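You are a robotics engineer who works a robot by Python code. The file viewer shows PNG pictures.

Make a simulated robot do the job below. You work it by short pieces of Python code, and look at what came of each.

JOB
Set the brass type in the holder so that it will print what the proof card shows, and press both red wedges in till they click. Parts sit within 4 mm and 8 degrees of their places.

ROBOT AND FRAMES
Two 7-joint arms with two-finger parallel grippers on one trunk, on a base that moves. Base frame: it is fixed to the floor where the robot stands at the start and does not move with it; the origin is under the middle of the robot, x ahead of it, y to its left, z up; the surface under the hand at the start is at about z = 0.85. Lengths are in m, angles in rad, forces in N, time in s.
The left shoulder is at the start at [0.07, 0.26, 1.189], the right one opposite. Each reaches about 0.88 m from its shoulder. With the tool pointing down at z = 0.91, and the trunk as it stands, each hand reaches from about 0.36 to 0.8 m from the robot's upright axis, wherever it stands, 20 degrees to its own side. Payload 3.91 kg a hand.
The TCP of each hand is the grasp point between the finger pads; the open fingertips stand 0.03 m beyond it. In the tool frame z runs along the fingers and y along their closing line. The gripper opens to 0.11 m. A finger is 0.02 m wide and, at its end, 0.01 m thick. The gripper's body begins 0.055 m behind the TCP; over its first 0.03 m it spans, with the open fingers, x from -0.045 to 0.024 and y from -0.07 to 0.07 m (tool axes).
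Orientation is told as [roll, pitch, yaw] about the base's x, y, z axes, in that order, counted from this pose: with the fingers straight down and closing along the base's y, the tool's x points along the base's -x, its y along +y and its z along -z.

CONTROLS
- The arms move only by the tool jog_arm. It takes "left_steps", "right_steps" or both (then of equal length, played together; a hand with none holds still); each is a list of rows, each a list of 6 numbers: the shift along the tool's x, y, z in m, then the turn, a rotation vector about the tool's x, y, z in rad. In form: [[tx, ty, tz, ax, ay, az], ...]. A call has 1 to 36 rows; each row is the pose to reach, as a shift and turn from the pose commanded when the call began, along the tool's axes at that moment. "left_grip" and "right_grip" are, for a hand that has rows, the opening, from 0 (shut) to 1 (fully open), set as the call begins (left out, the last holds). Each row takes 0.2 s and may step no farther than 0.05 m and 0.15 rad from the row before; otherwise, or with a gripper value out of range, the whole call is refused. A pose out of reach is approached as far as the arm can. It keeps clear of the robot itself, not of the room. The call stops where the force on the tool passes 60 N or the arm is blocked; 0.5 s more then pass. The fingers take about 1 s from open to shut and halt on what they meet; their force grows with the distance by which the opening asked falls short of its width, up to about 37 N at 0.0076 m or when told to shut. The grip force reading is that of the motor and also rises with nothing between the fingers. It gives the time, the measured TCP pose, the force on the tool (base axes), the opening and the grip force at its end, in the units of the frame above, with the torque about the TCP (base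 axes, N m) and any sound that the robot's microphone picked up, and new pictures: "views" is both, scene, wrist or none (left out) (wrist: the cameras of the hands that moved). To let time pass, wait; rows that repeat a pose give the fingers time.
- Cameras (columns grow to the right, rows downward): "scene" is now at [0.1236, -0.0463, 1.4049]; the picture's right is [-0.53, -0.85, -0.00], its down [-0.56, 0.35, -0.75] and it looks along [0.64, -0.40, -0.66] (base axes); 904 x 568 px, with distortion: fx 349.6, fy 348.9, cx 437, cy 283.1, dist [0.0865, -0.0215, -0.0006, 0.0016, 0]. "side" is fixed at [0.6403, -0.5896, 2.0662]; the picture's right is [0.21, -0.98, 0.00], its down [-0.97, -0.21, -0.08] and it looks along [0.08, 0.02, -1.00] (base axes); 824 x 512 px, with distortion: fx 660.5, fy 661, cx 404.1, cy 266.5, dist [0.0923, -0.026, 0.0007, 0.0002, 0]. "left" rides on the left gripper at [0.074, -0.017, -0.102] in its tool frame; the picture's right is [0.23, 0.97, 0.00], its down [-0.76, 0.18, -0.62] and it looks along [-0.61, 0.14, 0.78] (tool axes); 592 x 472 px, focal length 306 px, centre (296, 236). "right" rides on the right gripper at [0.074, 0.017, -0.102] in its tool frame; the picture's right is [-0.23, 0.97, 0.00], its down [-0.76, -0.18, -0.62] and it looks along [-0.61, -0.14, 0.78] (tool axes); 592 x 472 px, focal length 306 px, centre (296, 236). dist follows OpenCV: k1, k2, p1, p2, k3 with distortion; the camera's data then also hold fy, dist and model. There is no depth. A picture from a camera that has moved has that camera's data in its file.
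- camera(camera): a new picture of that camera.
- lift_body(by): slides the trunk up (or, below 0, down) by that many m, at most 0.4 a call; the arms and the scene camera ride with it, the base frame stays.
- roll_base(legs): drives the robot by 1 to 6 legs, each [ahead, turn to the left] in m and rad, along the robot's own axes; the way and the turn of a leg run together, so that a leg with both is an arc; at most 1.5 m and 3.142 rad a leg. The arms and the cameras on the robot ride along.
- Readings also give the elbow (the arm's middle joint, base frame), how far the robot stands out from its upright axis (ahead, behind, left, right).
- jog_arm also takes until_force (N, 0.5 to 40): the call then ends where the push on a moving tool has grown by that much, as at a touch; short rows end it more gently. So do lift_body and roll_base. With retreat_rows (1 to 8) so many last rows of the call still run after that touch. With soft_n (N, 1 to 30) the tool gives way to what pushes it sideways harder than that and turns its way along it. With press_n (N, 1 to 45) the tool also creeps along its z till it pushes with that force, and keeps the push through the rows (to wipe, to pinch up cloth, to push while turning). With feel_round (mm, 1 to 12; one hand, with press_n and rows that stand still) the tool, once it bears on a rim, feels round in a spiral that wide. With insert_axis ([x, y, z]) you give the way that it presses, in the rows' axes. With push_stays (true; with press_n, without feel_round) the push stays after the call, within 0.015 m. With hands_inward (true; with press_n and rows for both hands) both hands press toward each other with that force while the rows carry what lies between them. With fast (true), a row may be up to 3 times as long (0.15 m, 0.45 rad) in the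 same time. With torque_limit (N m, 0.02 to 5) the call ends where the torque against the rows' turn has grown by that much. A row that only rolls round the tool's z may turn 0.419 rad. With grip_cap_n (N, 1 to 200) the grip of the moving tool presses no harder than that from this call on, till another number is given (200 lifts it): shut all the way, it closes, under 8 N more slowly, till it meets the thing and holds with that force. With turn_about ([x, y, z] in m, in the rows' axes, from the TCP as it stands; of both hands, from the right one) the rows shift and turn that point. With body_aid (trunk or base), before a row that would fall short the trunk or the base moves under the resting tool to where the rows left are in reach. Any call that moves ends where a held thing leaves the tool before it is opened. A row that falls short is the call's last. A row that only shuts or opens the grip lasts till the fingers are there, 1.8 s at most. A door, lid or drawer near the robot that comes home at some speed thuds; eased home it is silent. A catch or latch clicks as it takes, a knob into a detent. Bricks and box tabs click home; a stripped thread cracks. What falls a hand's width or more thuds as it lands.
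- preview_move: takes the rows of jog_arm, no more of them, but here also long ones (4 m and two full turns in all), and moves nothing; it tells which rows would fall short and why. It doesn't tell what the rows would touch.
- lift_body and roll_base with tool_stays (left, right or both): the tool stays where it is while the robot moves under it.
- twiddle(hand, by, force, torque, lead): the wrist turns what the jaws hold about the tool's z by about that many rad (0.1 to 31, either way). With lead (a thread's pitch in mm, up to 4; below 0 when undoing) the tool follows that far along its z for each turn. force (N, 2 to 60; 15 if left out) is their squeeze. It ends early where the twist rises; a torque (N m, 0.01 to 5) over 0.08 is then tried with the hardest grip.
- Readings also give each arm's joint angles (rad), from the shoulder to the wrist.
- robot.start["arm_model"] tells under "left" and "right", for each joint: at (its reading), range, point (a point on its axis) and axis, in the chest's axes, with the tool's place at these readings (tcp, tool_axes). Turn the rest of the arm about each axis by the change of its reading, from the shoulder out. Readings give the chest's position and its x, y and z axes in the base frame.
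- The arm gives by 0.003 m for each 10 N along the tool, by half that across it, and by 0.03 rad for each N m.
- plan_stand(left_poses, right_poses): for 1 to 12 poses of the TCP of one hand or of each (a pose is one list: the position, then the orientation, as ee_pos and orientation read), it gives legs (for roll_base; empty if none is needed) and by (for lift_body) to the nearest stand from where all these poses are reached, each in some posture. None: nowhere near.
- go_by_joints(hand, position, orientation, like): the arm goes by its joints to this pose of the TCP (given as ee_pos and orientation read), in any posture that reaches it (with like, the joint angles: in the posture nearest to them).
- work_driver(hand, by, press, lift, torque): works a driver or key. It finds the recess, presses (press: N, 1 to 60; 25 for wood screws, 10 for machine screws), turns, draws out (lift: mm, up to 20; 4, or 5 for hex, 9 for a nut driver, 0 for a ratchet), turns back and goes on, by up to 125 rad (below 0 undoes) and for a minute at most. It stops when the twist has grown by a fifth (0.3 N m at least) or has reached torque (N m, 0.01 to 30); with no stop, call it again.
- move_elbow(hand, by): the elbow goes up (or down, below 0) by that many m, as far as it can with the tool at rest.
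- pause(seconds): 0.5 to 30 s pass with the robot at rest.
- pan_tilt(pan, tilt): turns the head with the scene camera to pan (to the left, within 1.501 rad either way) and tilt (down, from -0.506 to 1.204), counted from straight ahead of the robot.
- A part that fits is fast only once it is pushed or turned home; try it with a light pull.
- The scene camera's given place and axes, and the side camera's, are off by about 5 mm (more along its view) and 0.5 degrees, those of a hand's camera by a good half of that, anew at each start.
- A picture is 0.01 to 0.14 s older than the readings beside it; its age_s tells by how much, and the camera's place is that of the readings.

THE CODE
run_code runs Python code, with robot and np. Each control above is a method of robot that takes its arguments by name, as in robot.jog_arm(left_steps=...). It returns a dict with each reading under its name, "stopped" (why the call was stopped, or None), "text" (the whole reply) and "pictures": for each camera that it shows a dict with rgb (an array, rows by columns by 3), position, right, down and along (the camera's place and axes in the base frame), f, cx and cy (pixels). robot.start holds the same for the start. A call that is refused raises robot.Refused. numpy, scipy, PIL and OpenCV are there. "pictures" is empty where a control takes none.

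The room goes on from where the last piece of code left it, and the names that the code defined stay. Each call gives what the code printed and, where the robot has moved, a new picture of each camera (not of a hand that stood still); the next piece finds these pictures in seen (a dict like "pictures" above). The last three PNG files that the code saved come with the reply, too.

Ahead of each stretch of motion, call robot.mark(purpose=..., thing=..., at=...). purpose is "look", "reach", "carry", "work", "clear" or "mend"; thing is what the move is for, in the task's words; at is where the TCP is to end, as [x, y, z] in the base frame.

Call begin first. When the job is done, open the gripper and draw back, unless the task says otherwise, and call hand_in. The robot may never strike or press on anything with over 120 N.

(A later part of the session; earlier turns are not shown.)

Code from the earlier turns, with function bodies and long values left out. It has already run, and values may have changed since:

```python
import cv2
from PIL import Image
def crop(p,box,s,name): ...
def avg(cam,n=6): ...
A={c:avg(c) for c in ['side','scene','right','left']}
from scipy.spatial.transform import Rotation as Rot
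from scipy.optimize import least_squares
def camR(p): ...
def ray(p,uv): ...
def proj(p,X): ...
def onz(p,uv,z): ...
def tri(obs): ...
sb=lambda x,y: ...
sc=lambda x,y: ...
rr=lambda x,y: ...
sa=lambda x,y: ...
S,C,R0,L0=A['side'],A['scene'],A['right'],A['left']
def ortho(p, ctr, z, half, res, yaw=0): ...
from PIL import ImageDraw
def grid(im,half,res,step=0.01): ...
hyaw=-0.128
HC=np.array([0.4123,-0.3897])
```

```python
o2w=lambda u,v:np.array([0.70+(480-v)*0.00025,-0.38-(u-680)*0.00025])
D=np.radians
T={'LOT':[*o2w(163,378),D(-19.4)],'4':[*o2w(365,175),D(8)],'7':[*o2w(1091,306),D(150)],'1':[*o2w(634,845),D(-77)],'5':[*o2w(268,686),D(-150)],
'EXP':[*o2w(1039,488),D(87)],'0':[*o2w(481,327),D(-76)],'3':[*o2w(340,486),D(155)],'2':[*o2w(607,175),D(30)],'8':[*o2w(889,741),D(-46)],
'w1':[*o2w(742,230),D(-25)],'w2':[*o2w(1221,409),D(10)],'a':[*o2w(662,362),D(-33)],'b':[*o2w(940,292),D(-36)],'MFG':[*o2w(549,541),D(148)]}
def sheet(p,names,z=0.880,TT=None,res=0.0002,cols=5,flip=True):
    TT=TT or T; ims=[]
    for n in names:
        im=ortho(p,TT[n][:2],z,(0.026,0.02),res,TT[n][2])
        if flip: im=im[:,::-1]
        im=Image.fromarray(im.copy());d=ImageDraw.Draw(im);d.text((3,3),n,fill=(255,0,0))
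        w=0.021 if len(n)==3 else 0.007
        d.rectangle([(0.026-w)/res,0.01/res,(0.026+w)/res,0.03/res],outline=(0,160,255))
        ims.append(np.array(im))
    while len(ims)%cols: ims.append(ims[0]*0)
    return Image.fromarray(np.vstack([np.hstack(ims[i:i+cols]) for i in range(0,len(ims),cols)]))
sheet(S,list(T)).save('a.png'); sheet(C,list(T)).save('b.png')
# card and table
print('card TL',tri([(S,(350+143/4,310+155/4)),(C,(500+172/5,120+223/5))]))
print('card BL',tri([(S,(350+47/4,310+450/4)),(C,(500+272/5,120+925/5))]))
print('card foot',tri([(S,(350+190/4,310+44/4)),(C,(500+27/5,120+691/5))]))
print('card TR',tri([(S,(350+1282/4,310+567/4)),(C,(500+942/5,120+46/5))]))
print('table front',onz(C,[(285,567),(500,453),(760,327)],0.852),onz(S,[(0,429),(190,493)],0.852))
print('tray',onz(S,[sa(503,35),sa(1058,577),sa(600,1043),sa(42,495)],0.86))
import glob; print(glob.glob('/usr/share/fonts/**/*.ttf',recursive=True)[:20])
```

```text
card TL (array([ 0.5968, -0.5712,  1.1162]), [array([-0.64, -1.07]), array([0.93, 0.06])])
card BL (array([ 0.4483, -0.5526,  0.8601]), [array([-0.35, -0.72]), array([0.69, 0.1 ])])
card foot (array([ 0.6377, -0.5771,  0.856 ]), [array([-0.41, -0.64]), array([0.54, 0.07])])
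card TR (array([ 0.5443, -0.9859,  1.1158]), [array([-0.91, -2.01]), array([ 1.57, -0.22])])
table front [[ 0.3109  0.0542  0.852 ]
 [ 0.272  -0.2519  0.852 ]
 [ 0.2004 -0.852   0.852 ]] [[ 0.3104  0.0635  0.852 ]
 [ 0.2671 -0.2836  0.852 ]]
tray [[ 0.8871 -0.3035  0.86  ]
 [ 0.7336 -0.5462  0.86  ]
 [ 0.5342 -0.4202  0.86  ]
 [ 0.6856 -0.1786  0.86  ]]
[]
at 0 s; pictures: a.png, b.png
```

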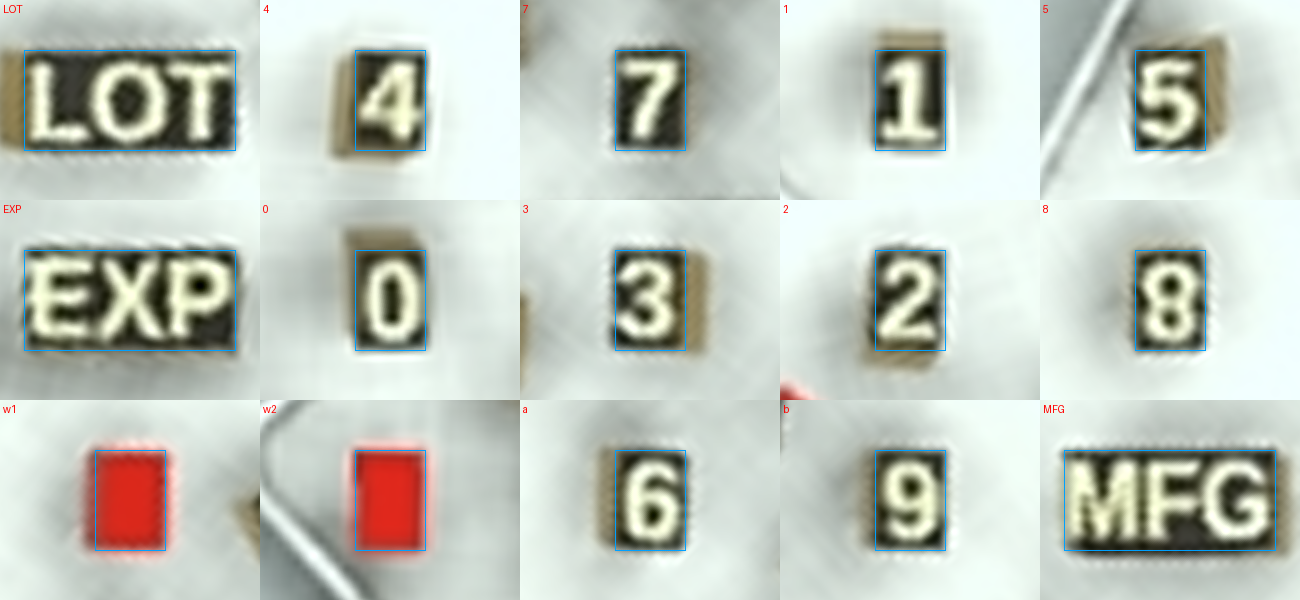

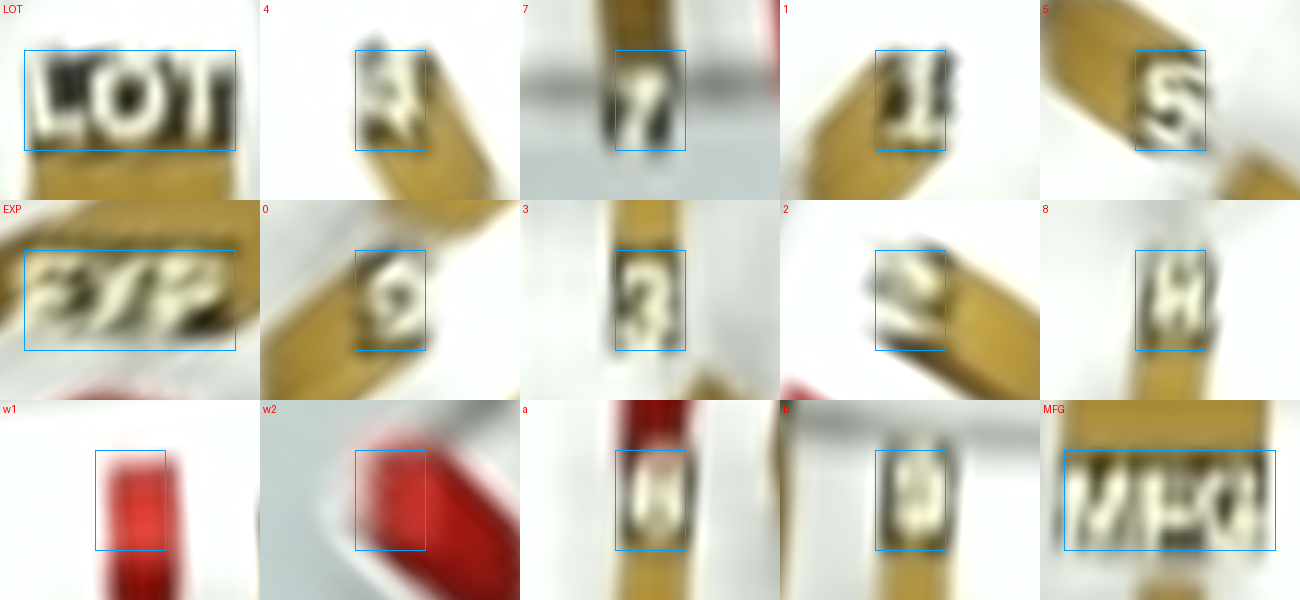

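```python
HU=np.array([np.cos(hyaw),np.sin(hyaw)]);HR=np.array([np.sin(hyaw),-np.cos(hyaw)])
wrap=lambda a:(a+np.pi)%(2*np.pi)-np.pi
def pose(xy,z,yaw): return [float(xy[0]),float(xy[1]),float(z),0,0,float(wrap(yaw))]
pp=[pose(T[n][:2],0.895,T[n][2]+np.pi/2) for n in ['LOT','4','7','5','EXP','2','w1','w2']]
hp=[pose(HC+a*HR+b*HU,0.925,hyaw+np.pi/2) for a,b in [(-.055,-.02),(.04,-.02),(-.055,.02)]]+[pose(HC-.055*HR-.02*HU,0.97,hyaw+np.pi/2)]
print(robot.plan_stand(right_poses=pp+hp)['text'])
print(robot.plan_stand(left_poses=pp+hp)['text'])
for z in (0.1,0.3): print(onz(S,[(37,490),(60,450),(45,465)],z), onz(L0,[(280,0),(315,12),(362,0)],z))
AM=robot.start['arm_model']
def fk(hand,q):
    m=AM[hand];R=np.eye(3);t=np.zeros(3);pts=[]
    for i in range(7):
        a=np.array(m['axis'][i]);a/=np.linalg.norm(a);p=np.array(m['point'][i])
        pts.append(R@p+t)
        Ri=Rot.from_rotvec(a*(q[i]-m['at'][i])).as_matrix()
        t=t+R@(p-Ri@p);R=R@Ri
    return R@np.array(m['tcp'])+t,R@np.array(m['tool_axes']).T,np.array(pts)
R00=np.diag([-1.,1,-1])
def Rof(o): return Rot.from_euler('xyz',o).as_matrix()@R00
def ik(hand,p,R,q0,w=0.003):
    rg=np.array(AM[hand]['range'])
    def f(q):
        a,B,_=fk(hand,q);return np.r_[a-p,0.2*Rot.from_matrix(B@R.T).as_rotvec(),w*(q-q0)[:6]]
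    s=least_squares(f,np.clip(q0,rg[:,0]+.031,rg[:,1]-.031),bounds=(rg[:,0]+.03,rg[:,1]-.03))
    return s.x,np.linalg.norm(s.fun[:6])
q0=np.array(AM['right']['at'])
for dx in (0.09,0.12):
  for P_ in pp+hp:
    qq=q0.copy();qq[6]=np.clip(2.475-(P_[5]+0.5)%(2*np.pi)+0.5,-2.9,2.9)
    q,e=ik('right',np.array(P_[:3])-[dx,0,1.189],Rof(P_[3:]),qq);print(dx,np.round(P_,2),q.round(2),round(e,4))
```

```text
legs: [[0.0, -0.785], [0.3182, 0.0], [0.0, 0.785]]
by: 0.2
legs: [[0.0, -0.785], [0.2121, 0.0], [0.0, -0.262]]
by: 0.1
[[-0.0361  0.3234  0.1   ]
 [ 0.0812  0.2916  0.1   ]
 [ 0.0337  0.3207  0.1   ]] [[ 0.2725 -0.0697  0.1   ]
 [ 0.2768  0.0426  0.1   ]
 [ 0.2155  0.1749  0.1   ]]
[[0.0327 0.2306 0.3   ]
 [0.1381 0.2019 0.3   ]
 [0.0954 0.2281 0.3   ]] [[ 0.2674 -0.0623  0.3   ]
 [ 0.2711  0.031   0.3   ]
 [ 0.2201  0.1409  0.3   ]]
0.09 [ 0.73 -0.25  0.9   0.    0.    1.23] [-1.12  2.54  0.71  1.71 -0.65  0.2   1.44] 0.0883
0.09 [ 0.78 -0.3   0.9   0.    0.    1.71] [-1.12  2.54  0.64  1.56 -0.6   0.26  0.86] 0.0974
0.09 [ 0.74 -0.48  0.9   0.    0.   -2.09] [-1.12  2.54  0.32  1.3  -0.52  0.51 -1.81] 0.0459
0.09 [ 0.65 -0.28  0.9   0.    0.   -1.05] [-1.12  2.54  0.7   1.82 -0.77  0.18 -2.51] 0.0422
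0.09 [ 0.7  -0.47  0.9   0.    0.    3.09] [-1.12  2.54  0.34  1.37 -0.61  0.5  -0.71] 0.0188
0.09 [ 0.78 -0.36  0.9   0.    0.    2.09] [-1.12  2.54  0.55  1.47 -0.59  0.33  0.4 ] 0.0812
0.09 [ 0.76 -0.4   0.9   0.    0.    1.13] [-1.12  2.54  0.5   1.43 -0.6   0.38  1.33] 0.0662
0.09 [ 0.72 -0.52  0.9   0.    0.    1.75] [-1.12  2.54  0.22  1.27 -0.48  0.57  0.62] 0.0303
0.09 [ 0.4  -0.33  0.92  0.    0.    1.44] [-0.81  2.54  0.22  2.48 -0.57 -0.07  1.49] 0.0217
0.09 [ 0.39 -0.43  0.92  0.    0.    1.44] [-0.56  2.17  0.05  2.48 -0.82 -0.1   1.19] 0.0007
0.09 [ 0.44 -0.34  0.92  0.    0.    1.44] [-0.87  2.42  0.45  2.46 -0.81 -0.09  1.53] 0.0001
0.09 [ 0.4  -0.33  0.97  0.    0.    1.44] [-0.64  2.54  0.22  2.48 -0.6   0.12  1.49] 0.0281
0.12 [ 0.73 -0.25  0.9   0.    0.    1.23] [-1.12  2.54  0.72  1.76 -0.69  0.19  1.47] 0.074
0.12 [ 0.78 -0.3   0.9   0.    0.    1.71] [-1.12  2.54  0.64  1.6  -0.64  0.26  0.88] 0.0805
0.12 [ 0.74 -0.48  0.9   0.    0.   -2.09] [-1.12  2.54  0.31  1.32 -0.56  0.52 -1.81] 0.0275
0.12 [ 0.65 -0.28  0.9   0.    0.   -1.05] [-1.12  2.54  0.71  1.89 -0.8   0.15 -2.46] 0.0305
0.12 [ 0.7  -0.47  0.9   0.    0.    3.09] [-1.12  2.54  0.34  1.4  -0.65  0.5  -0.71] 0.0014
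0.12 [ 0.78 -0.36  0.9   0.    0.    2.09] [-1.12  2.54  0.56  1.5  -0.64  0.33  0.41] 0.0633
0.12 [ 0.76 -0.4   0.9   0.    0.    1.13] [-1.12  2.54  0.5   1.46 -0.64  0.38  1.33] 0.0482
0.12 [ 0.72 -0.52  0.9   0.    0.    1.75] [-1.12  2.54  0.21  1.29 -0.51  0.58  0.61] 0.0123
0.12 [ 0.4  -0.33  0.92  0.    0.    1.44] [-0.81  2.54  0.14  2.48 -0.5  -0.03  1.43] 0.0414
0.12 [ 0.39 -0.43  0.92  0.    0.    1.44] [-0.63  2.54 -0.42  2.48 -0.18 -0.12  1.03] 0.0146
0.12 [ 0.44 -0.34  0.92  0.    0.    1.44] [-0.8   2.54  0.21  2.48 -0.57 -0.09  1.48] 0.0141
0.12 [ 0.4  -0.33  0.97  0.    0.    1.44] [-0.62  2.54  0.14  2.48 -0.55  0.17  1.44] 0.0484
at 0 s; pictures: scene, side
```

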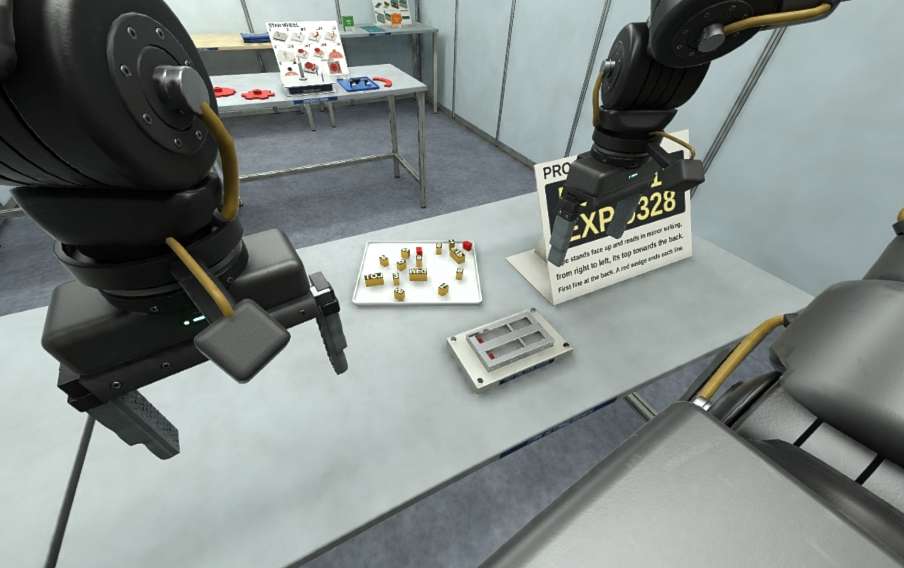

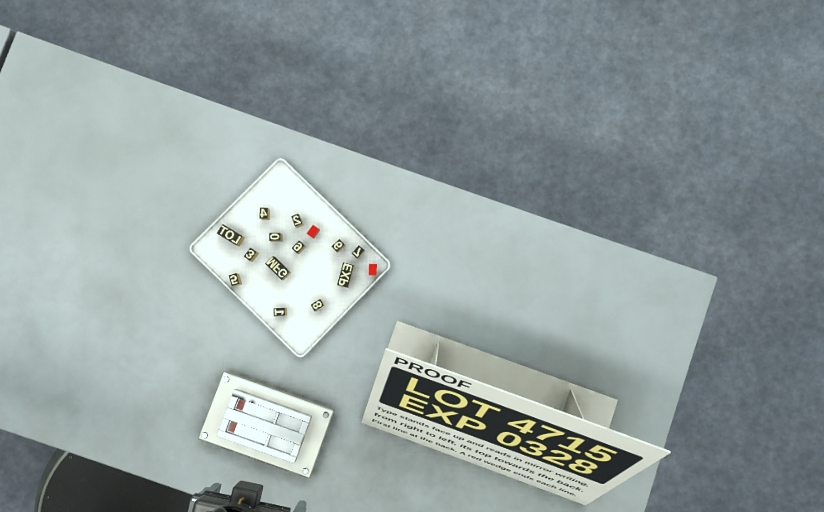

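```python
import time
def mk(hand):
    m=AM[hand];ax=np.array(m['axis']);ax/=np.linalg.norm(ax,axis=1,keepdims=True);pt=np.array(m['point']);at=np.array(m['at'])
    Ks=[np.array([[0,-a[2],a[1]],[a[2],0,-a[0]],[-a[1],a[0],0]]) for a in ax];K2=[K@K for K in Ks];tcp=np.array(m['tcp']);TA=np.array(m['tool_axes']).T
    def f(q):
        R=np.eye(3);t=np.zeros(3);P_=np.zeros((7,3));A_=np.zeros((7,3))
        for i in range(7):
            P_[i]=R@pt[i]+t;A_[i]=R@ax[i];d=q[i]-at[i];Ri=np.eye(3)+np.sin(d)*Ks[i]+(1-np.cos(d))*K2[i]
            t=t+R@(pt[i]-Ri@pt[i]);R=R@Ri
        e=R@tcp+t
        return e,R@TA,np.r_[np.cross(A_,e-P_).T,A_.T],P_
    return f
FK={h:mk(h) for h in AM}
def ik2(hand,p,R,q,it=60):
    rg=np.array(AM[hand]['range']);q=q.copy()
    for k in range(it):
        e,B,J,_=FK[hand](q);err=np.r_[p-e,0.3*cv2.Rodrigues(R@B.T)[0].ravel()];J=J*np.array([1,1,1,.3,.3,.3])[:,None]
        Jp=J.T@np.linalg.inv(J@J.T+1e-4*np.eye(6))
        g=np.exp(-(q-rg[:,0])/.2)-np.exp(-(rg[:,1]-q)/.2);g[6]=0
        dq=Jp@err+(np.eye(7)-Jp@J)@g*(0.15 if k<it-8 else 0)
        q+=dq/max(1,np.abs(dq).max()/.3);q[:6]=np.clip(q[:6],rg[:6,0]+.02,rg[:6,1]-.02)
    return q,np.linalg.norm(err),np.minimum(q-rg[:,0],rg[:,1]-q)[:6].min()
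def evalstand(hand,x,y,h,dz,poses,verbose=False):
    Rz=Rot.from_euler('z',h).as_matrix();q=np.array(AM[hand]['at']);out=[]
    for P_ in poses:
        q,e,m=ik2(hand,Rz.T@(np.array(P_[:3])-[x,y,1.189+dz]),Rz.T@Rof(P_[3:]),q)
        out.append(m if e<1e-3 else -e)
        if verbose: print(np.round(P_,2),q.round(2),round(e,4),round(m,2),'elbow',(Rz@FK[hand](q)[3][3]+[x,y,1.189+dz]).round(2))
    return np.array(out)
test=[hp[3],hp[0],hp[1],pp[0],pp[1],pp[5],pp[2],pp[7]]
t0=time.time()
for h in (20,30,45,60):
  for x,y in ((0,0),(0.05,0),(0.08,0),(0.05,-0.1)):
    for dz in (0,0.1,0.2):
        o=evalstand('right',x,y,D(h),dz,test)
        if o.min()>-0.004: print(h,x,y,dz,o.round(3))
print(time.time()-t0)
```

```text
30 0.05 0 0.2 [0.108 0.227 0.378 0.317 0.442 0.549 0.518 0.527]
30 0.08 0 0.2 [0.062 0.183 0.342 0.344 0.453 0.548 0.597 0.582]
45 0 0 0.1 [0.025 0.106 0.317 0.255 0.265 0.359 0.585 0.642]
45 0 0 0.2 [0.22  0.329 0.526 0.476 0.522 0.514 0.3   0.336]
45 0.05 0 0.2 [0.148 0.263 0.475 0.56  0.546 0.653 0.782 0.777]
60 0 0 0 [0.064 0.088 0.047 0.504 0.587 0.629 0.313 0.343]
3.32187819480896
at 0 s; pictures: none, as the robot has not moved
```

```python
allp=[pose(T[n][:2],0.895,T[n][2]+np.pi/2) for n in ['LOT','4','7','1','5','EXP','0','3','2','8','w1','w2']]
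evalstand('right',0.03,0.012,D(45),0.2,hp+allp,True)
print(robot.start['text'][:200])
```

```text
[ 0.4  -0.33  0.92  0.    0.    1.44] [ 0.21  1.66 -2.01  2.2   0.27 -0.53  0.74] 0.0 0.31 elbow [ 0.52 -0.4   1.39]
[ 0.39 -0.43  0.92  0.    0.    1.44] [-0.19  1.62 -1.94  1.99  0.59 -0.3   0.7 ] 0.0 0.53 elbow [ 0.52 -0.4   1.38]
[ 0.44 -0.34  0.92  0.    0.    1.44] [-0.04  1.7  -1.66  2.14  0.14 -0.43  0.84] 0.0 0.38 elbow [ 0.53 -0.39  1.41]
[ 0.4  -0.33  0.97  0.    0.    1.44] [-0.13  1.77 -1.75  2.31  0.35 -0.51  0.7 ] 0.0 0.2 elbow [ 0.53 -0.39  1.43]
[ 0.73 -0.25  0.9   0.    0.    1.23] [ 0.34  1.36 -0.93  1.29 -0.96 -0.04  0.96] 0.0 0.51 elbow [ 0.56 -0.34  1.3 ]
[ 0.78 -0.3   0.9   0.    0.    1.71] [ 0.6   1.29 -1.2   0.88 -0.97  0.16  0.24] 0.0 0.49 elbow [ 0.57 -0.31  1.29]
[ 0.74 -0.48  0.9   0.    0.   -2.09] [ 0.48  1.34 -1.81  0.59 -0.35  0.74 -2.02] 0.0 0.55 elbow [ 0.55 -0.34  1.28]
[ 0.61 -0.37  0.9   0.    0.    0.23] [ 0.55  1.64 -1.8   1.61 -0.33  0.02 -4.18] 0.0 0.77 elbow [ 0.53 -0.39  1.38]
[ 0.65 -0.28  0.9   0.    0.   -1.05] [ 0.67  1.53 -1.62  1.62 -0.62 -0.07 -2.83] 0.0 0.84 elbow [ 0.55 -0.37  1.35]
[ 0.7  -0.47  0.9   0.    0.    3.09] [ 0.4   1.5  -1.72  0.98 -0.29  0.5  -0.86] 0.0 0.85 elbow [ 0.54 -0.37  1.33]
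[ 0.74 -0.33  0.9   0.    0.    0.24] [ 0.52  1.42 -1.34  1.12 -0.77  0.19  1.88] 0.0 0.69 elbow [ 0.56 -0.35  1.32]
[ 0.7  -0.3   0.9   0.    0.   -2.01] [ 0.33  1.47 -1.15  1.39 -0.75  0.04  4.27] 0.0 0.72 elbow [ 0.55 -0.36  1.33]
[ 0.78 -0.36  0.9   0.    0.    2.09] [ 0.54  1.27 -1.19  0.67 -0.96  0.29  5.98] 0.0 0.5 elbow [ 0.57 -0.31  1.28]
[ 0.63 -0.43  0.9   0.    0.    0.77] [-0.26  1.62 -1.16  1.38 -0.16  0.24  7.85] 0.0 0.9 elbow [ 0.54 -0.38  1.38]
[ 0.76 -0.4   0.9   0.    0.    1.13] [ 0.44  1.31 -1.16  0.68 -0.9   0.36  6.94] 0.0 0.57 elbow [ 0.56 -0.33  1.28]
[ 0.72 -0.52  0.9   0.    0.    1.75] [ 0.17  1.35 -1.44  0.56 -0.42  0.74  6.57] 0.0 0.52 elbow [ 0.54 -0.36  1.28]
t: 0.0
left_ee_pos: [0.3172, -0.0093, 1.1819]
left_orientation: [0.001, 0.0, 0.001]
left_ft_force: [-0.1, -0.5, 0.2]
left_moment: [-0.01, 0.01, -0.01]
left_grip_width: 0.11
left_grasp_force: 0.1
left_
at 0 s; pictures: none, as the robot has not moved
```

```python
for h in (-30,-40,-50,-60,-70,-80):
  for x,y in ((0,0),(0.03,-0.05),(0.05,-0.1),(0.03,-0.15),(0.06,-0.15),(0.04,-0.2),(0.04,-0.3)):
    for dz in (0,0.1,0.15,0.2):
        o=evalstand('left',x,y,D(h),dz,test)
        if o.min()>0.05: print(h,x,y,dz,o.round(3))
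```

```text
-40 0.04 -0.3 0.2 [0.15  0.278 0.385 0.554 0.487 0.459 0.194 0.195]
-50 0.06 -0.15 0 [0.099 0.126 0.457 0.284 0.299 0.306 0.233 0.148]
-50 0.04 -0.2 0.1 [0.053 0.136 0.414 0.394 0.387 0.382 0.364 0.32 ]
-50 0.04 -0.2 0.15 [0.146 0.25  0.406 0.476 0.441 0.422 0.202 0.128]
-60 0.05 -0.1 0 [0.112 0.14  0.434 0.235 0.265 0.282 0.232 0.137]
-60 0.03 -0.15 0.1 [0.062 0.145 0.405 0.384 0.382 0.38  0.359 0.336]
-60 0.03 -0.15 0.15 [0.155 0.258 0.408 0.49  0.452 0.431 0.247 0.164]
-60 0.06 -0.15 0.15 [0.122 0.227 0.406 0.487 0.452 0.435 0.339 0.414]
-60 0.06 -0.15 0.2 [0.24  0.362 0.413 0.593 0.524 0.483 0.339 0.222]
-60 0.04 -0.2 0.2 [0.129 0.259 0.402 0.621 0.544 0.497 0.35  0.47 ]
-70 0.05 -0.1 0.15 [0.135 0.239 0.406 0.514 0.468 0.444 0.366 0.409]
-70 0.05 -0.1 0.2 [0.252 0.373 0.424 0.627 0.559 0.506 0.313 0.195]
-70 0.03 -0.15 0.2 [0.14  0.269 0.414 0.643 0.591 0.525 0.399 0.469]
-70 0.06 -0.15 0.2 [0.109 0.241 0.406 0.639 0.596 0.529 0.363 0.527]
-80 0.03 -0.05 0.1 [0.071 0.155 0.373 0.387 0.372 0.371 0.353 0.374]
-80 0.03 -0.05 0.15 [0.165 0.268 0.401 0.566 0.501 0.459 0.346 0.253]
-80 0.05 -0.1 0.2 [0.126 0.256 0.42  0.651 0.677 0.577 0.382 0.534]
at 0 s; pictures: none, as the robot has not moved
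```

```python
def evalv(hand,x,y,h,dz,poses,names):
    Rz=Rot.from_euler('z',h).as_matrix();q=np.array(AM[hand]['at'])
    for n,P_ in zip(names,poses):
        q,e,m=ik2(hand,Rz.T@(np.array(P_[:3])-[x,y,1.189+dz]),Rz.T@Rof(P_[3:]),q,100);q[6]=wrap(q[6])
        pts=FK[hand](q)[3]@Rz.T+[x,y,1.189+dz]
        print(n,np.round(P_,2)[[0,1,2,5]],q.round(2),round(e,4),round(m,2),'j7-psi',round(wrap(q[6]-P_[5]),2),'elbow',pts[3].round(2),pts[4].round(2))
evalv('left',0.145*np.cos(D(66)),-0.145*np.sin(D(66)),D(-66),0.19,hp+allp,['h']*4+['LOT','4','7','1','5','EXP','0','3','2','8','w1','w2'])
```

```text
h [ 0.4  -0.33  0.92  1.44] [ 1.35  0.54 -2.15  2.21 -1.09 -0.55 -0.53] 0.0 0.3 j7-psi -1.98 elbow [ 0.62 -0.32  1.29] [ 0.42 -0.37  1.18]
h [ 0.39 -0.43  0.92  1.44] [ 1.41  0.4  -2.11  1.94 -1.05 -0.34 -0.63] 0.0 0.41 j7-psi -2.07 elbow [ 0.58 -0.36  1.31] [ 0.4  -0.45  1.19]
h [ 0.44 -0.34  0.92  1.44] [ 1.35  0.67 -2.11  2.16 -1.07 -0.51 -0.72] 0.0 0.36 j7-psi -2.16 elbow [ 0.64 -0.28  1.3 ] [ 0.46 -0.37  1.18]
h [ 0.4  -0.33  0.97  1.44] [ 1.5   0.52 -2.19  2.33 -1.1  -0.49 -0.4 ] 0.0 0.18 j7-psi -1.85 elbow [ 0.61 -0.33  1.34] [ 0.41 -0.37  1.23]
LOT [ 0.73 -0.25  0.9   1.23] [ 1.17  1.24 -1.87  1.55 -0.89 -0.12 -2.03] 0.0 0.58 j7-psi 3.02 elbow [ 0.7  -0.07  1.31] [ 0.73 -0.25  1.16]
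4 [ 0.78 -0.3   0.9   1.71] [ 1.2   1.09 -1.85  1.23 -0.94  0.03 -1.68] 0.0 0.53 j7-psi 2.9 elbow [ 0.69 -0.13  1.3 ] [ 0.77 -0.3   1.16]
7 [ 0.74 -0.48  0.9  -2.09] [ 1.27  0.55 -1.98  0.6  -1.02  0.29  0.81] 0.0 0.45 j7-psi 2.91 elbow [ 0.61 -0.31  1.27] [ 0.72 -0.49  1.16]
1 [ 0.61 -0.37  0.9   0.23] [ 1.22  0.94 -1.85  1.67 -1.02 -0.26 -2.65] 0.0 0.44 j7-psi -2.87 elbow [ 0.68 -0.18  1.28] [ 0.63 -0.37  1.16]
5 [ 0.65 -0.28  0.9  -1.05] [ 1.17  1.17 -1.87  1.77 -0.93 -0.27  2.2 ] 0.0 0.54 j7-psi -3.03 elbow [ 0.7 -0.1  1.3] [ 0.67 -0.28  1.16]
EXP [ 0.7  -0.47  0.9   3.09] [ 1.31  0.67 -1.98  1.01 -0.98  0.12 -0.06] 0.0 0.49 j7-psi 3.14 elbow [ 0.64 -0.28  1.29] [ 0.69 -0.47  1.16]
0 [ 0.74 -0.33  0.9   0.24] [ 1.26  1.04 -1.93  1.34 -0.92 -0.02 -3.  ] 0.0 0.54 j7-psi 3.04 elbow [ 0.69 -0.15  1.3 ] [ 0.74 -0.33  1.16]
3 [ 0.7  -0.3   0.9  -2.01] [ 1.22  1.14 -1.9   1.57 -0.92 -0.14  1.12] 0.0 0.55 j7-psi 3.13 elbow [ 0.7  -0.11  1.31] [ 0.71 -0.29  1.16]
2 [ 0.78 -0.36  0.9   2.09] [ 1.27  0.93 -1.95  1.06 -0.94  0.12 -1.25] 0.0 0.53 j7-psi 2.93 elbow [ 0.68 -0.19  1.29] [ 0.77 -0.36  1.16]
8 [ 0.63 -0.43  0.9   0.77] [ 1.32  0.78 -1.97  1.41 -0.97 -0.09 -2.16] 0.0 0.49 j7-psi -2.93 elbow [ 0.66 -0.24  1.29] [ 0.64 -0.43  1.16]
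w1 [ 0.76 -0.4   0.9   1.13] [ 1.28  0.85 -1.94  1.01 -0.96  0.13 -2.19] 0.0 0.5 j7-psi 2.96 elbow [ 0.67 -0.22  1.29] [ 0.75 -0.4   1.16]
w2 [ 0.72 -0.52  0.9   1.75] [ 1.29  0.46 -2.09  0.57 -0.98  0.37 -1.52] 0.0 0.47 j7-psi 3.02 elbow [ 0.59 -0.34  1.27] [ 0.69 -0.52  1.16]
at 0 s; pictures: none, as the robot has not moved
```

```python
def show(r,h='left'):
    print('t',r['t'],'stop',r['stopped'],'pos',r[h+'_ee_pos'],'ori',r[h+'_orientation'],'F',r[h+'_ft_force'],'M',r[h+'_moment'],'w',r[h+'_grip_width'],'gf',r[h+'_grasp_force'])
robot.mark(purpose='reach',thing='brass type LOT',at=[0.18,-0.425,1.372])
r=robot.lift_body(by=0.19);show(r)
r=robot.roll_base(legs=[[0,-1.15],[0.145,0]]);print(r['text'])
if not r['stopped']:
    robot.mark(purpose='look',thing='holder and brass type',at=list(r['left_ee_pos']))
    r=robot.pan_tilt(pan=0.8,tilt=0.98);print(r['text'])
```

```text
t 2.9 stop None pos [0.3175, -0.0093, 1.3725] ori [0.001, 0.0, 0.0] F [0.5, -0.5, -0.3] M [0.02, 0.0, 0.0] w 0.11 gf 0.1
t: 7.8
left_ee_pos: [0.1853, -0.4252, 1.3702]
left_orientation: [0.0, 0.001, -1.138]
left_ft_force: [0.8, 0.6, 0.7]
left_moment: [0.0, 0.02, -0.03]
left_grip_width: 0.11
left_grasp_force: 0.1
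left_joint angles: [2.379, 0.042, -1.499, 2.032, -1.222, 0.752, -2.552]
left_elbow: [0.4211, -0.3303, 1.6588]
right_ee_pos: [-0.1965, -0.6389, 1.326]
right_orientation: [0.0, 0.001, -1.141]
right_ft_force: [0.1, -0.3, -0.4]
right_moment: [0.03, -0.02, -0.01]
right_grip_width: 0.1099
right_grasp_force: 0.1
right_joint angles: [-0.089, 2.299, 0.26, 2.211, -1.173, 0.637, 2.477]
right_elbow: [-0.3741, -0.4682, 1.6318]
trunk travel left (down, up): [-0.889, 0.051]
robot x, y, heading: [0.0631, -0.1308, -1.136]
stands out: [0.41, 0.284, 0.323, 0.621]
chest position: [0.0614, -0.1338, 1.3788]
chest axes: [[0.4183, -0.9083, 0.0001], [0.9083, 0.4183, 0.0002], [-0.0002, 0.0001, 1.0]]
head pan, tilt: [-0.56, 0.724]
t: 9.7
left_ee_pos: [0.1852, -0.4253, 1.3702]
left_orientation: [0.0, 0.001, -1.138]
left_ft_force: [0.3, 0.1, 0.6]
left_moment: [0.01, -0.04, -0.05]
left_grip_width: 0.11
left_grasp_force: 0.0
left_joint angles: [2.381, 0.042, -1.499, 2.032, -1.222, 0.752, -2.552]
left_elbow: [0.4224, -0.331, 1.6529]
right_ee_pos: [-0.1966, -0.639, 1.3259]
right_orientation: [0.0, 0.001, -1.141]
right_ft_force: [0.0, -0.3, -0.2]
right_moment: [0.0, -0.01, 0.02]
right_grip_width: 0.1099
right_grasp_force: 0.1
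right_joint angles: [-0.089, 2.299, 0.26, 2.211, -1.173, 0.637, 2.477]
right_elbow: [-0.3741, -0.4682, 1.6318]
trunk travel left (down, up): [-0.889, 0.051]
robot x, y, heading: [0.0631, -0.1307, -1.136]
stands out: [0.41, 0.284, 0.323, 0.621]
chest position: [0.0614, -0.1339, 1.3788]
chest axes: [[0.4182, -0.9084, -0.0001], [0.9084, 0.4182, 0.0002], [-0.0002, -0.0002, 1.0]]
head pan, tilt: [0.799, 0.981]
at 10 s; pictures: scene, right, left, side
```

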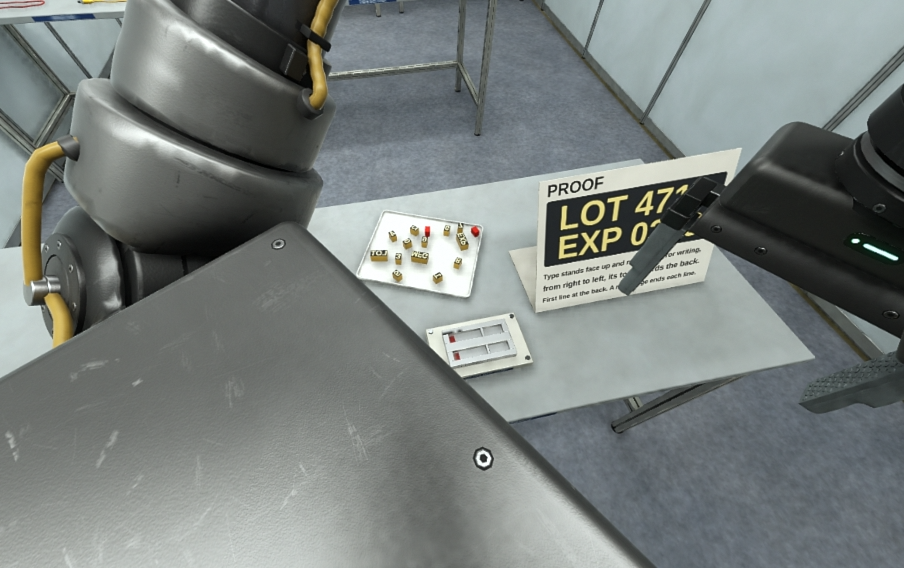

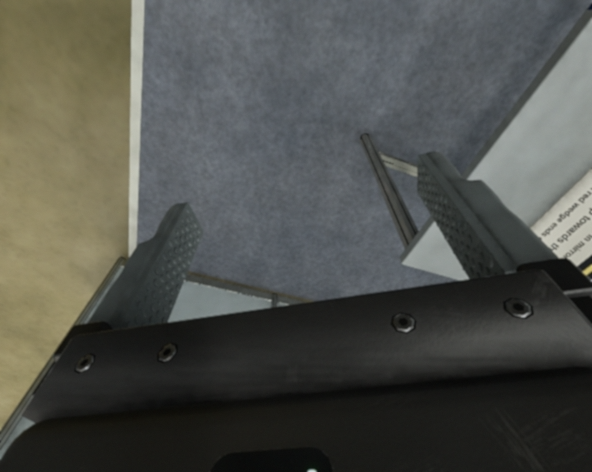

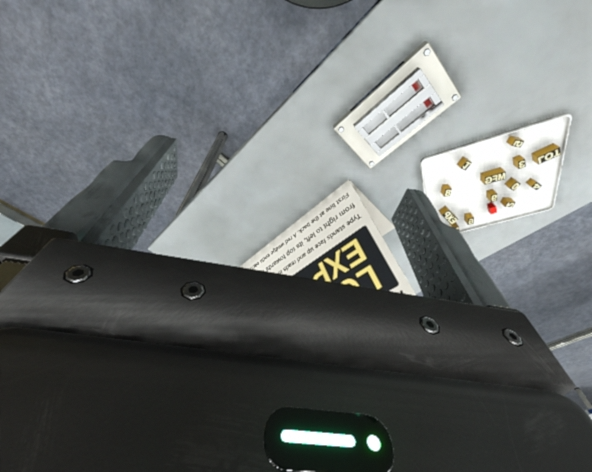

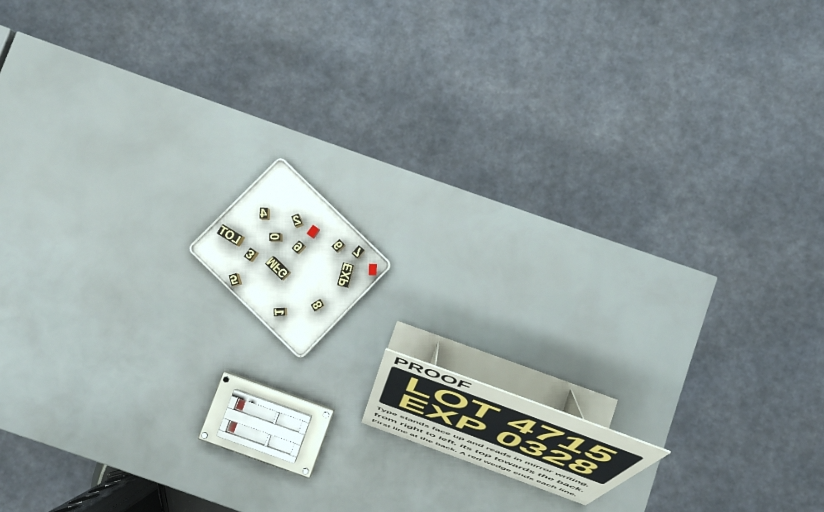

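```python
from scipy.interpolate import PchipInterpolator
last=r;SH={}
def snap(name,n=6):
    ims=[];ps=[];os_=[];cp=[];cr=[];ws=[]
    for i in range(n):
        r=robot.camera(camera='left');p=r['pictures']['left'];ims.append(p['rgb'].astype(float));cp.append(p['position']);cr.append(camR(p))
        rr_=r if 'left_ee_pos' in r else last
        ps.append(rr_['left_ee_pos']);os_.append(rr_['left_orientation']);ws.append(rr_['left_grip_width'])
    p=dict(p);p['rgb']=np.clip(np.mean(ims,0),0,255).round().astype(np.uint8);p['tcp']=np.mean(ps,0);p['ori']=np.array(os_[-1]);p['w']=np.mean(ws);p['sd']=(np.std(ps,0),np.std(cp,0))
    SH[name]=p;return p
p=snap('s0');print({k:v for k,v in p.items() if k!='rgb'})
Rt=Rof(p['ori']);print(Rt.T@(p['position']-p['tcp']),Rt.T@camR(p))
cmd={'p':np.array(r['left_ee_pos'],float),'R':Rof(r['left_orientation']),'yaw':r['left_orientation'][2]}
def path(wps,v=0.045,w=0.14,blend=0.0,minrows=2,tilt=(0,0)):
    pts=np.array([[*cmd['p'],cmd['yaw']]]+[list(x) for x in wps],float)
    cost=lambda d:np.maximum(np.linalg.norm(d[:,:3],axis=1)/v,np.abs(d[:,3])/w)
    s=np.r_[0,np.cumsum(np.maximum(cost(np.diff(pts,axis=0)),1e-4)**0.5)]
    dense=PchipInterpolator(s,pts)(np.linspace(0,s[-1],1500))
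    c=np.r_[0,np.cumsum(cost(np.diff(dense,axis=0))+1e-12)]
    n=minrows
    while True:
        k=np.arange(n);pr=np.minimum(1,np.minimum((k+1)*0.4,(n-k)*0.35))
        if pr.sum()>=c[-1]:break
        n+=1
    tt=np.cumsum(pr)/pr.sum()*c[-1]
    return np.array([np.interp(tt,c,dense[:,i]) for i in range(4)]).T
TILT=[0.,0.]
def Rcmd(yaw): return Rot.from_rotvec([TILT[0],TILT[1],0]).as_matrix()@Rof([0,0,yaw])
def torows(Q):
    rows=[]
    for q in Q:
        rv=Rot.from_matrix(cmd['R'].T@Rcmd(q[3])).as_rotvec();dy=q[3]-cmd['yaw']
        if abs(dy)>3.0 and rv[2]*dy>0: rv=rv-2*np.pi*rv/np.linalg.norm(rv)
        rows.append([float(x) for x in np.r_[cmd['R'].T@(q[:3]-cmd['p']),rv]])
    return rows
LOG=[]
def run(Q,grip=None,**kw):
    global last
    Q=np.atleast_2d(np.array(Q,float))
    for i in range(0,len(Q),36):
        q=Q[i:i+36];a=dict(left_steps=torows(q),**kw)
        if grip is not None and i==0:a['left_grip']=float(grip/0.11)
        r=robot.jog_arm(**a);last=r;show(r)
        if r['stopped'] or 'press_n' in kw or 'soft_n' in kw:
            cmd['p']=np.array(r['left_ee_pos'],float)
            cmd['yaw']=cmd['yaw']+wrap(r['left_orientation'][2]-cmd['yaw']) if abs(q[-1][3]-cmd['yaw'])>0.02 else q[-1][3]
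            cmd['R']=Rcmd(cmd['yaw'])
            if r['stopped']:break
        else:
            cmd['p']=q[-1][:3].copy();cmd['yaw']=q[-1][3];cmd['R']=Rcmd(q[-1][3])
            print('   err mm',((np.array(r['left_ee_pos'])-cmd['p'])*1000).round(1),'q',r['left_joint angles'])
    LOG.append(r)
    extra={k:v for k,v in r.items() if k not in robot.start}
    if extra:print('   ',extra)
    return r
def go(wps,grip=None,v=0.045,w=0.14,minrows=2,**kw): return run(path(wps,v,w,minrows=minrows),grip,**kw)
def prev(wps): print(robot.preview_move(left_steps=torows(np.array(wps,float)))['text'])
prev([[0.43,-0.39,1.03,D(20)],[0.725,-0.25,0.95,D(70)],[0.725,-0.25,0.895,D(70)],[0.43,-0.43,0.96,D(83)],[0.40,-0.335,0.97,D(83)],[0.719,-0.514,0.895,D(100)]])
```

```text
{'position': array([ 0.1381, -0.3646,  1.4729]), 'right': array([0.789 , 0.6144, 0.0004]), 'down': array([ 0.4797, -0.6165,  0.6243]), 'along': array([ 0.3839, -0.4924, -0.7811]), 'f': 306.1, 'cx': 296.0, 'cy': 236.0, 'age_s': 0.075, 'tcp': array([ 0.1852, -0.4253,  1.3702]), 'ori': array([ 0.   ,  0.001, -1.138]), 'w': np.float64(0.11), 'sd': (array([0., 0., 0.]), array([0., 0., 0.]))}
[ 0.075  -0.0173 -0.1026] [[ 0.2268 -0.7602 -0.6088]
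 [ 0.9739  0.1769  0.142 ]
 [-0.0002 -0.6251  0.7805]]
every row is in reach
at 10 s; pictures: scene, side
```

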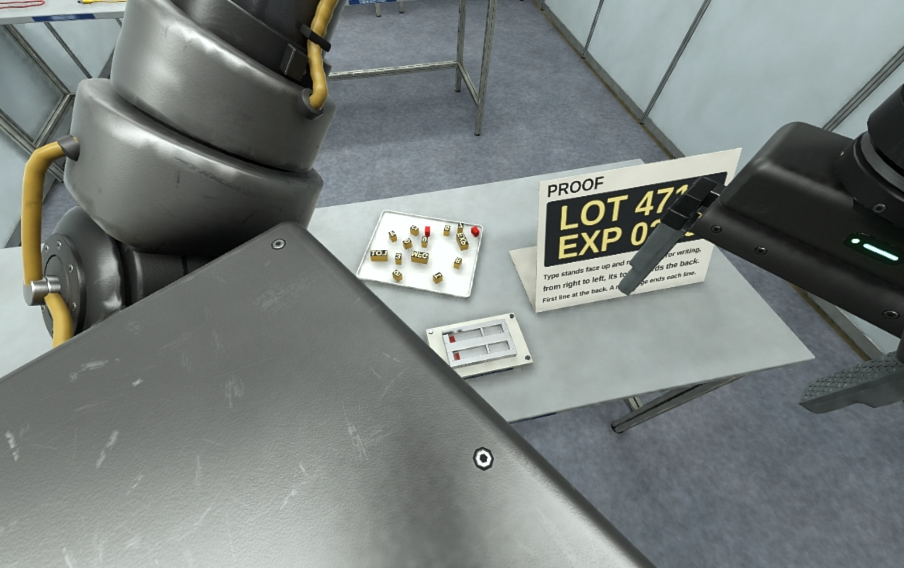

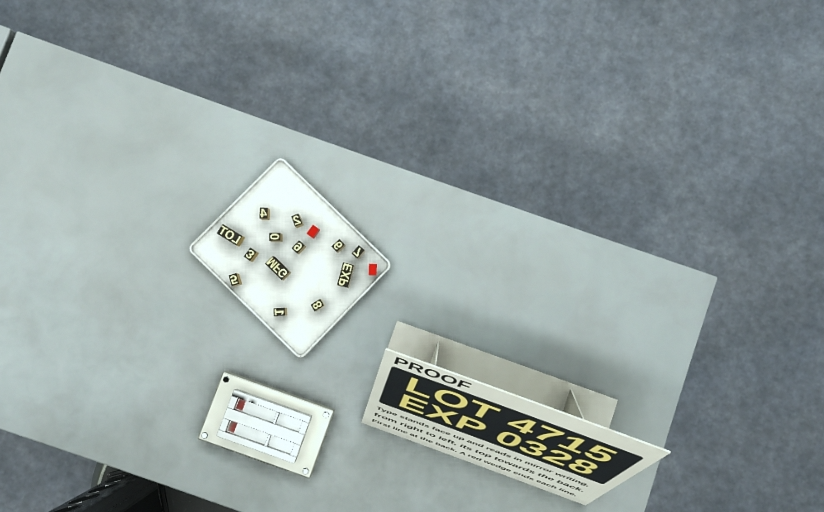

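```python
C1=avg('scene');S1=avg('side')
robot.mark(purpose='reach',thing='brass type LOT',at=[0.42,-0.39,1.0])
r=go([[0.42,-0.39,1.0,D(5)]],grip=0.033)
p=snap('s1');crop(p,(0,0,592,320),2.5,'a.png')
```

```text
t 12.5 stop None pos [0.4206, -0.3896, 1.0005] ori [0.0, -0.002, 0.091] F [-0.6, 0.7, -0.4] M [0.0, -0.01, 0.01] w 0.0327 gf 0.1
   err mm [0.6 0.4 0.5] q [1.559, 0.541, -2.054, 2.204, -1.175, -0.291, -1.876]
    {"left joints allow a turn about the tool's z of": [1.047, -4.887]}
at 12 s; pictures: scene, left, side, a.png
```

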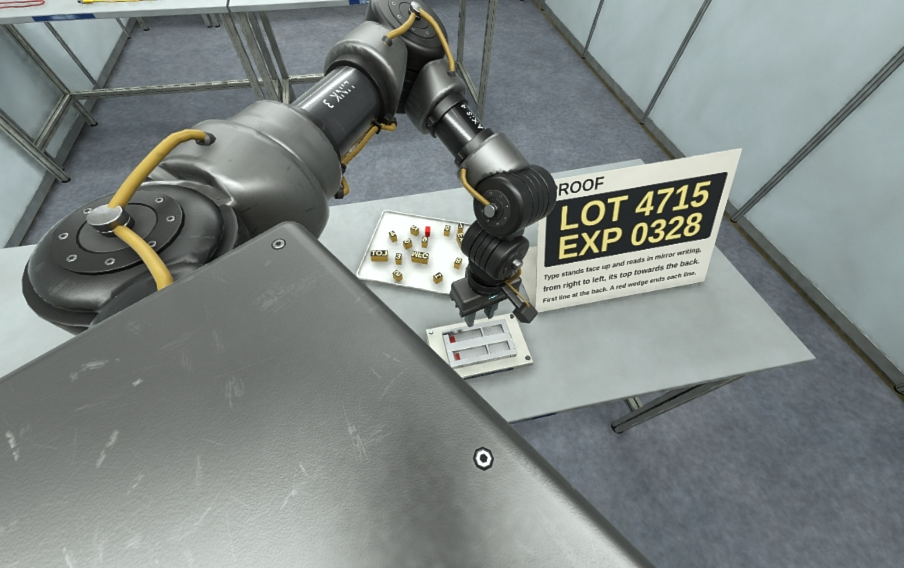

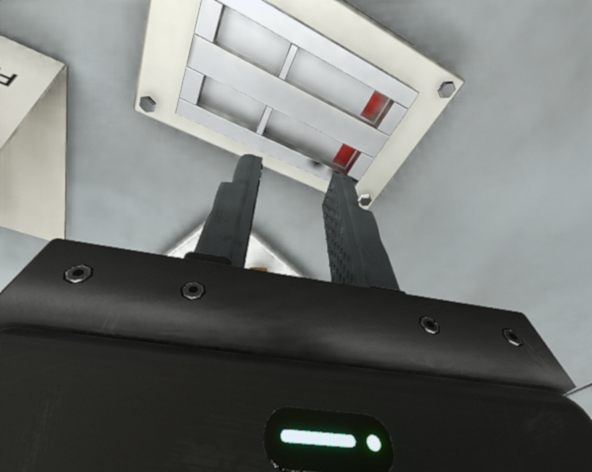

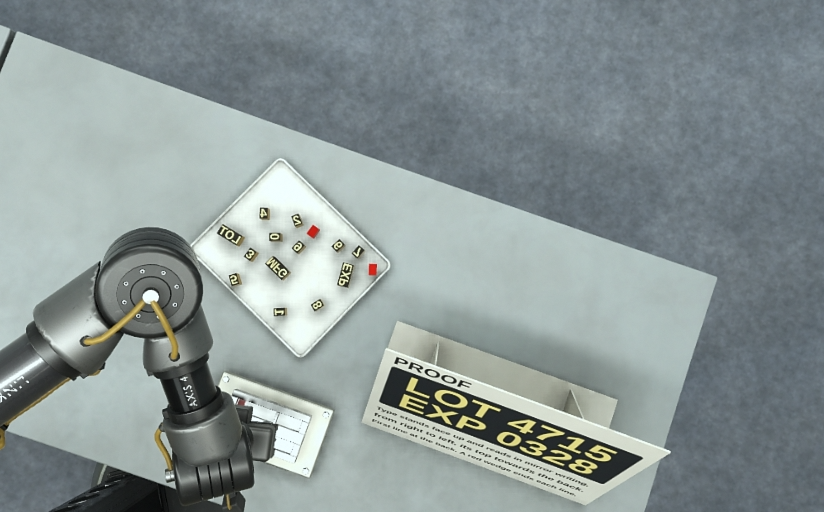

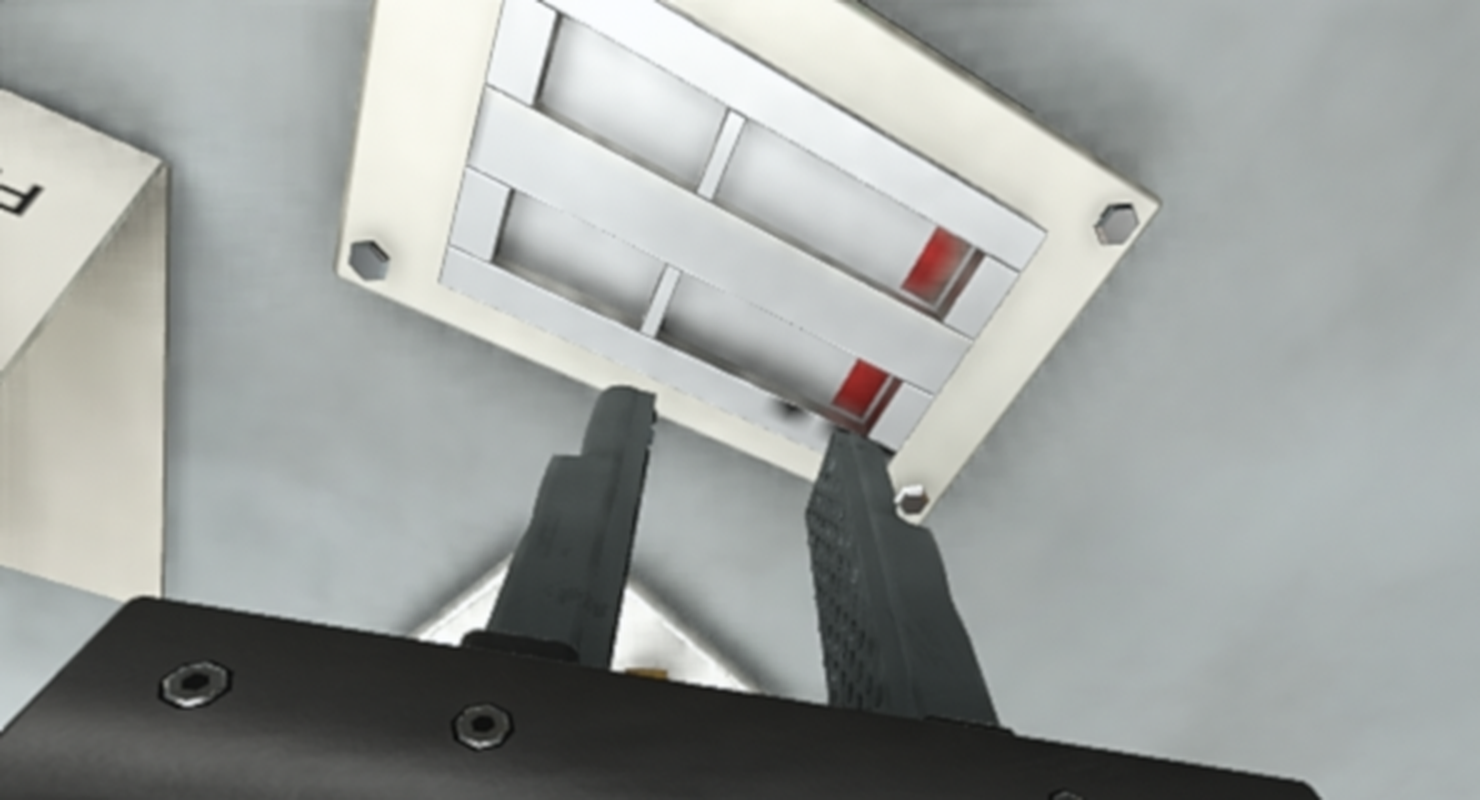

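```python
grid(ortho(SH['s1'],HC,0.891,(0.09,0.06),0.000125,hyaw),(0.09,0.06),0.000125).save('b.png')
t=T['LOT']
robot.mark(purpose='reach',thing='brass type LOT',at=[t[0],t[1],0.935])
r=go([[0.66,-0.28,0.98,D(62)],[t[0],t[1],0.935,t[2]+np.pi/2]])
p=snap('s2');crop(p,(0,0,592,320),2.5,'a.png')
```

```text
t 15.2 stop None pos [0.7246, -0.2511, 0.9366] ori [-0.004, 0.004, 1.235] F [0.2, 0.3, 0.6] M [0.01, 0.0, 0.01] w 0.0327 gf 0.1
   err mm [-0.9 -0.3  1.6] q [1.468, 1.257, -2.138, 1.66, -0.906, -0.089, -1.957]
    {"left joints allow a turn about the tool's z of": [1.047, -5.061]}
at 15 s; pictures: scene, left, side, b.png, a.png
```

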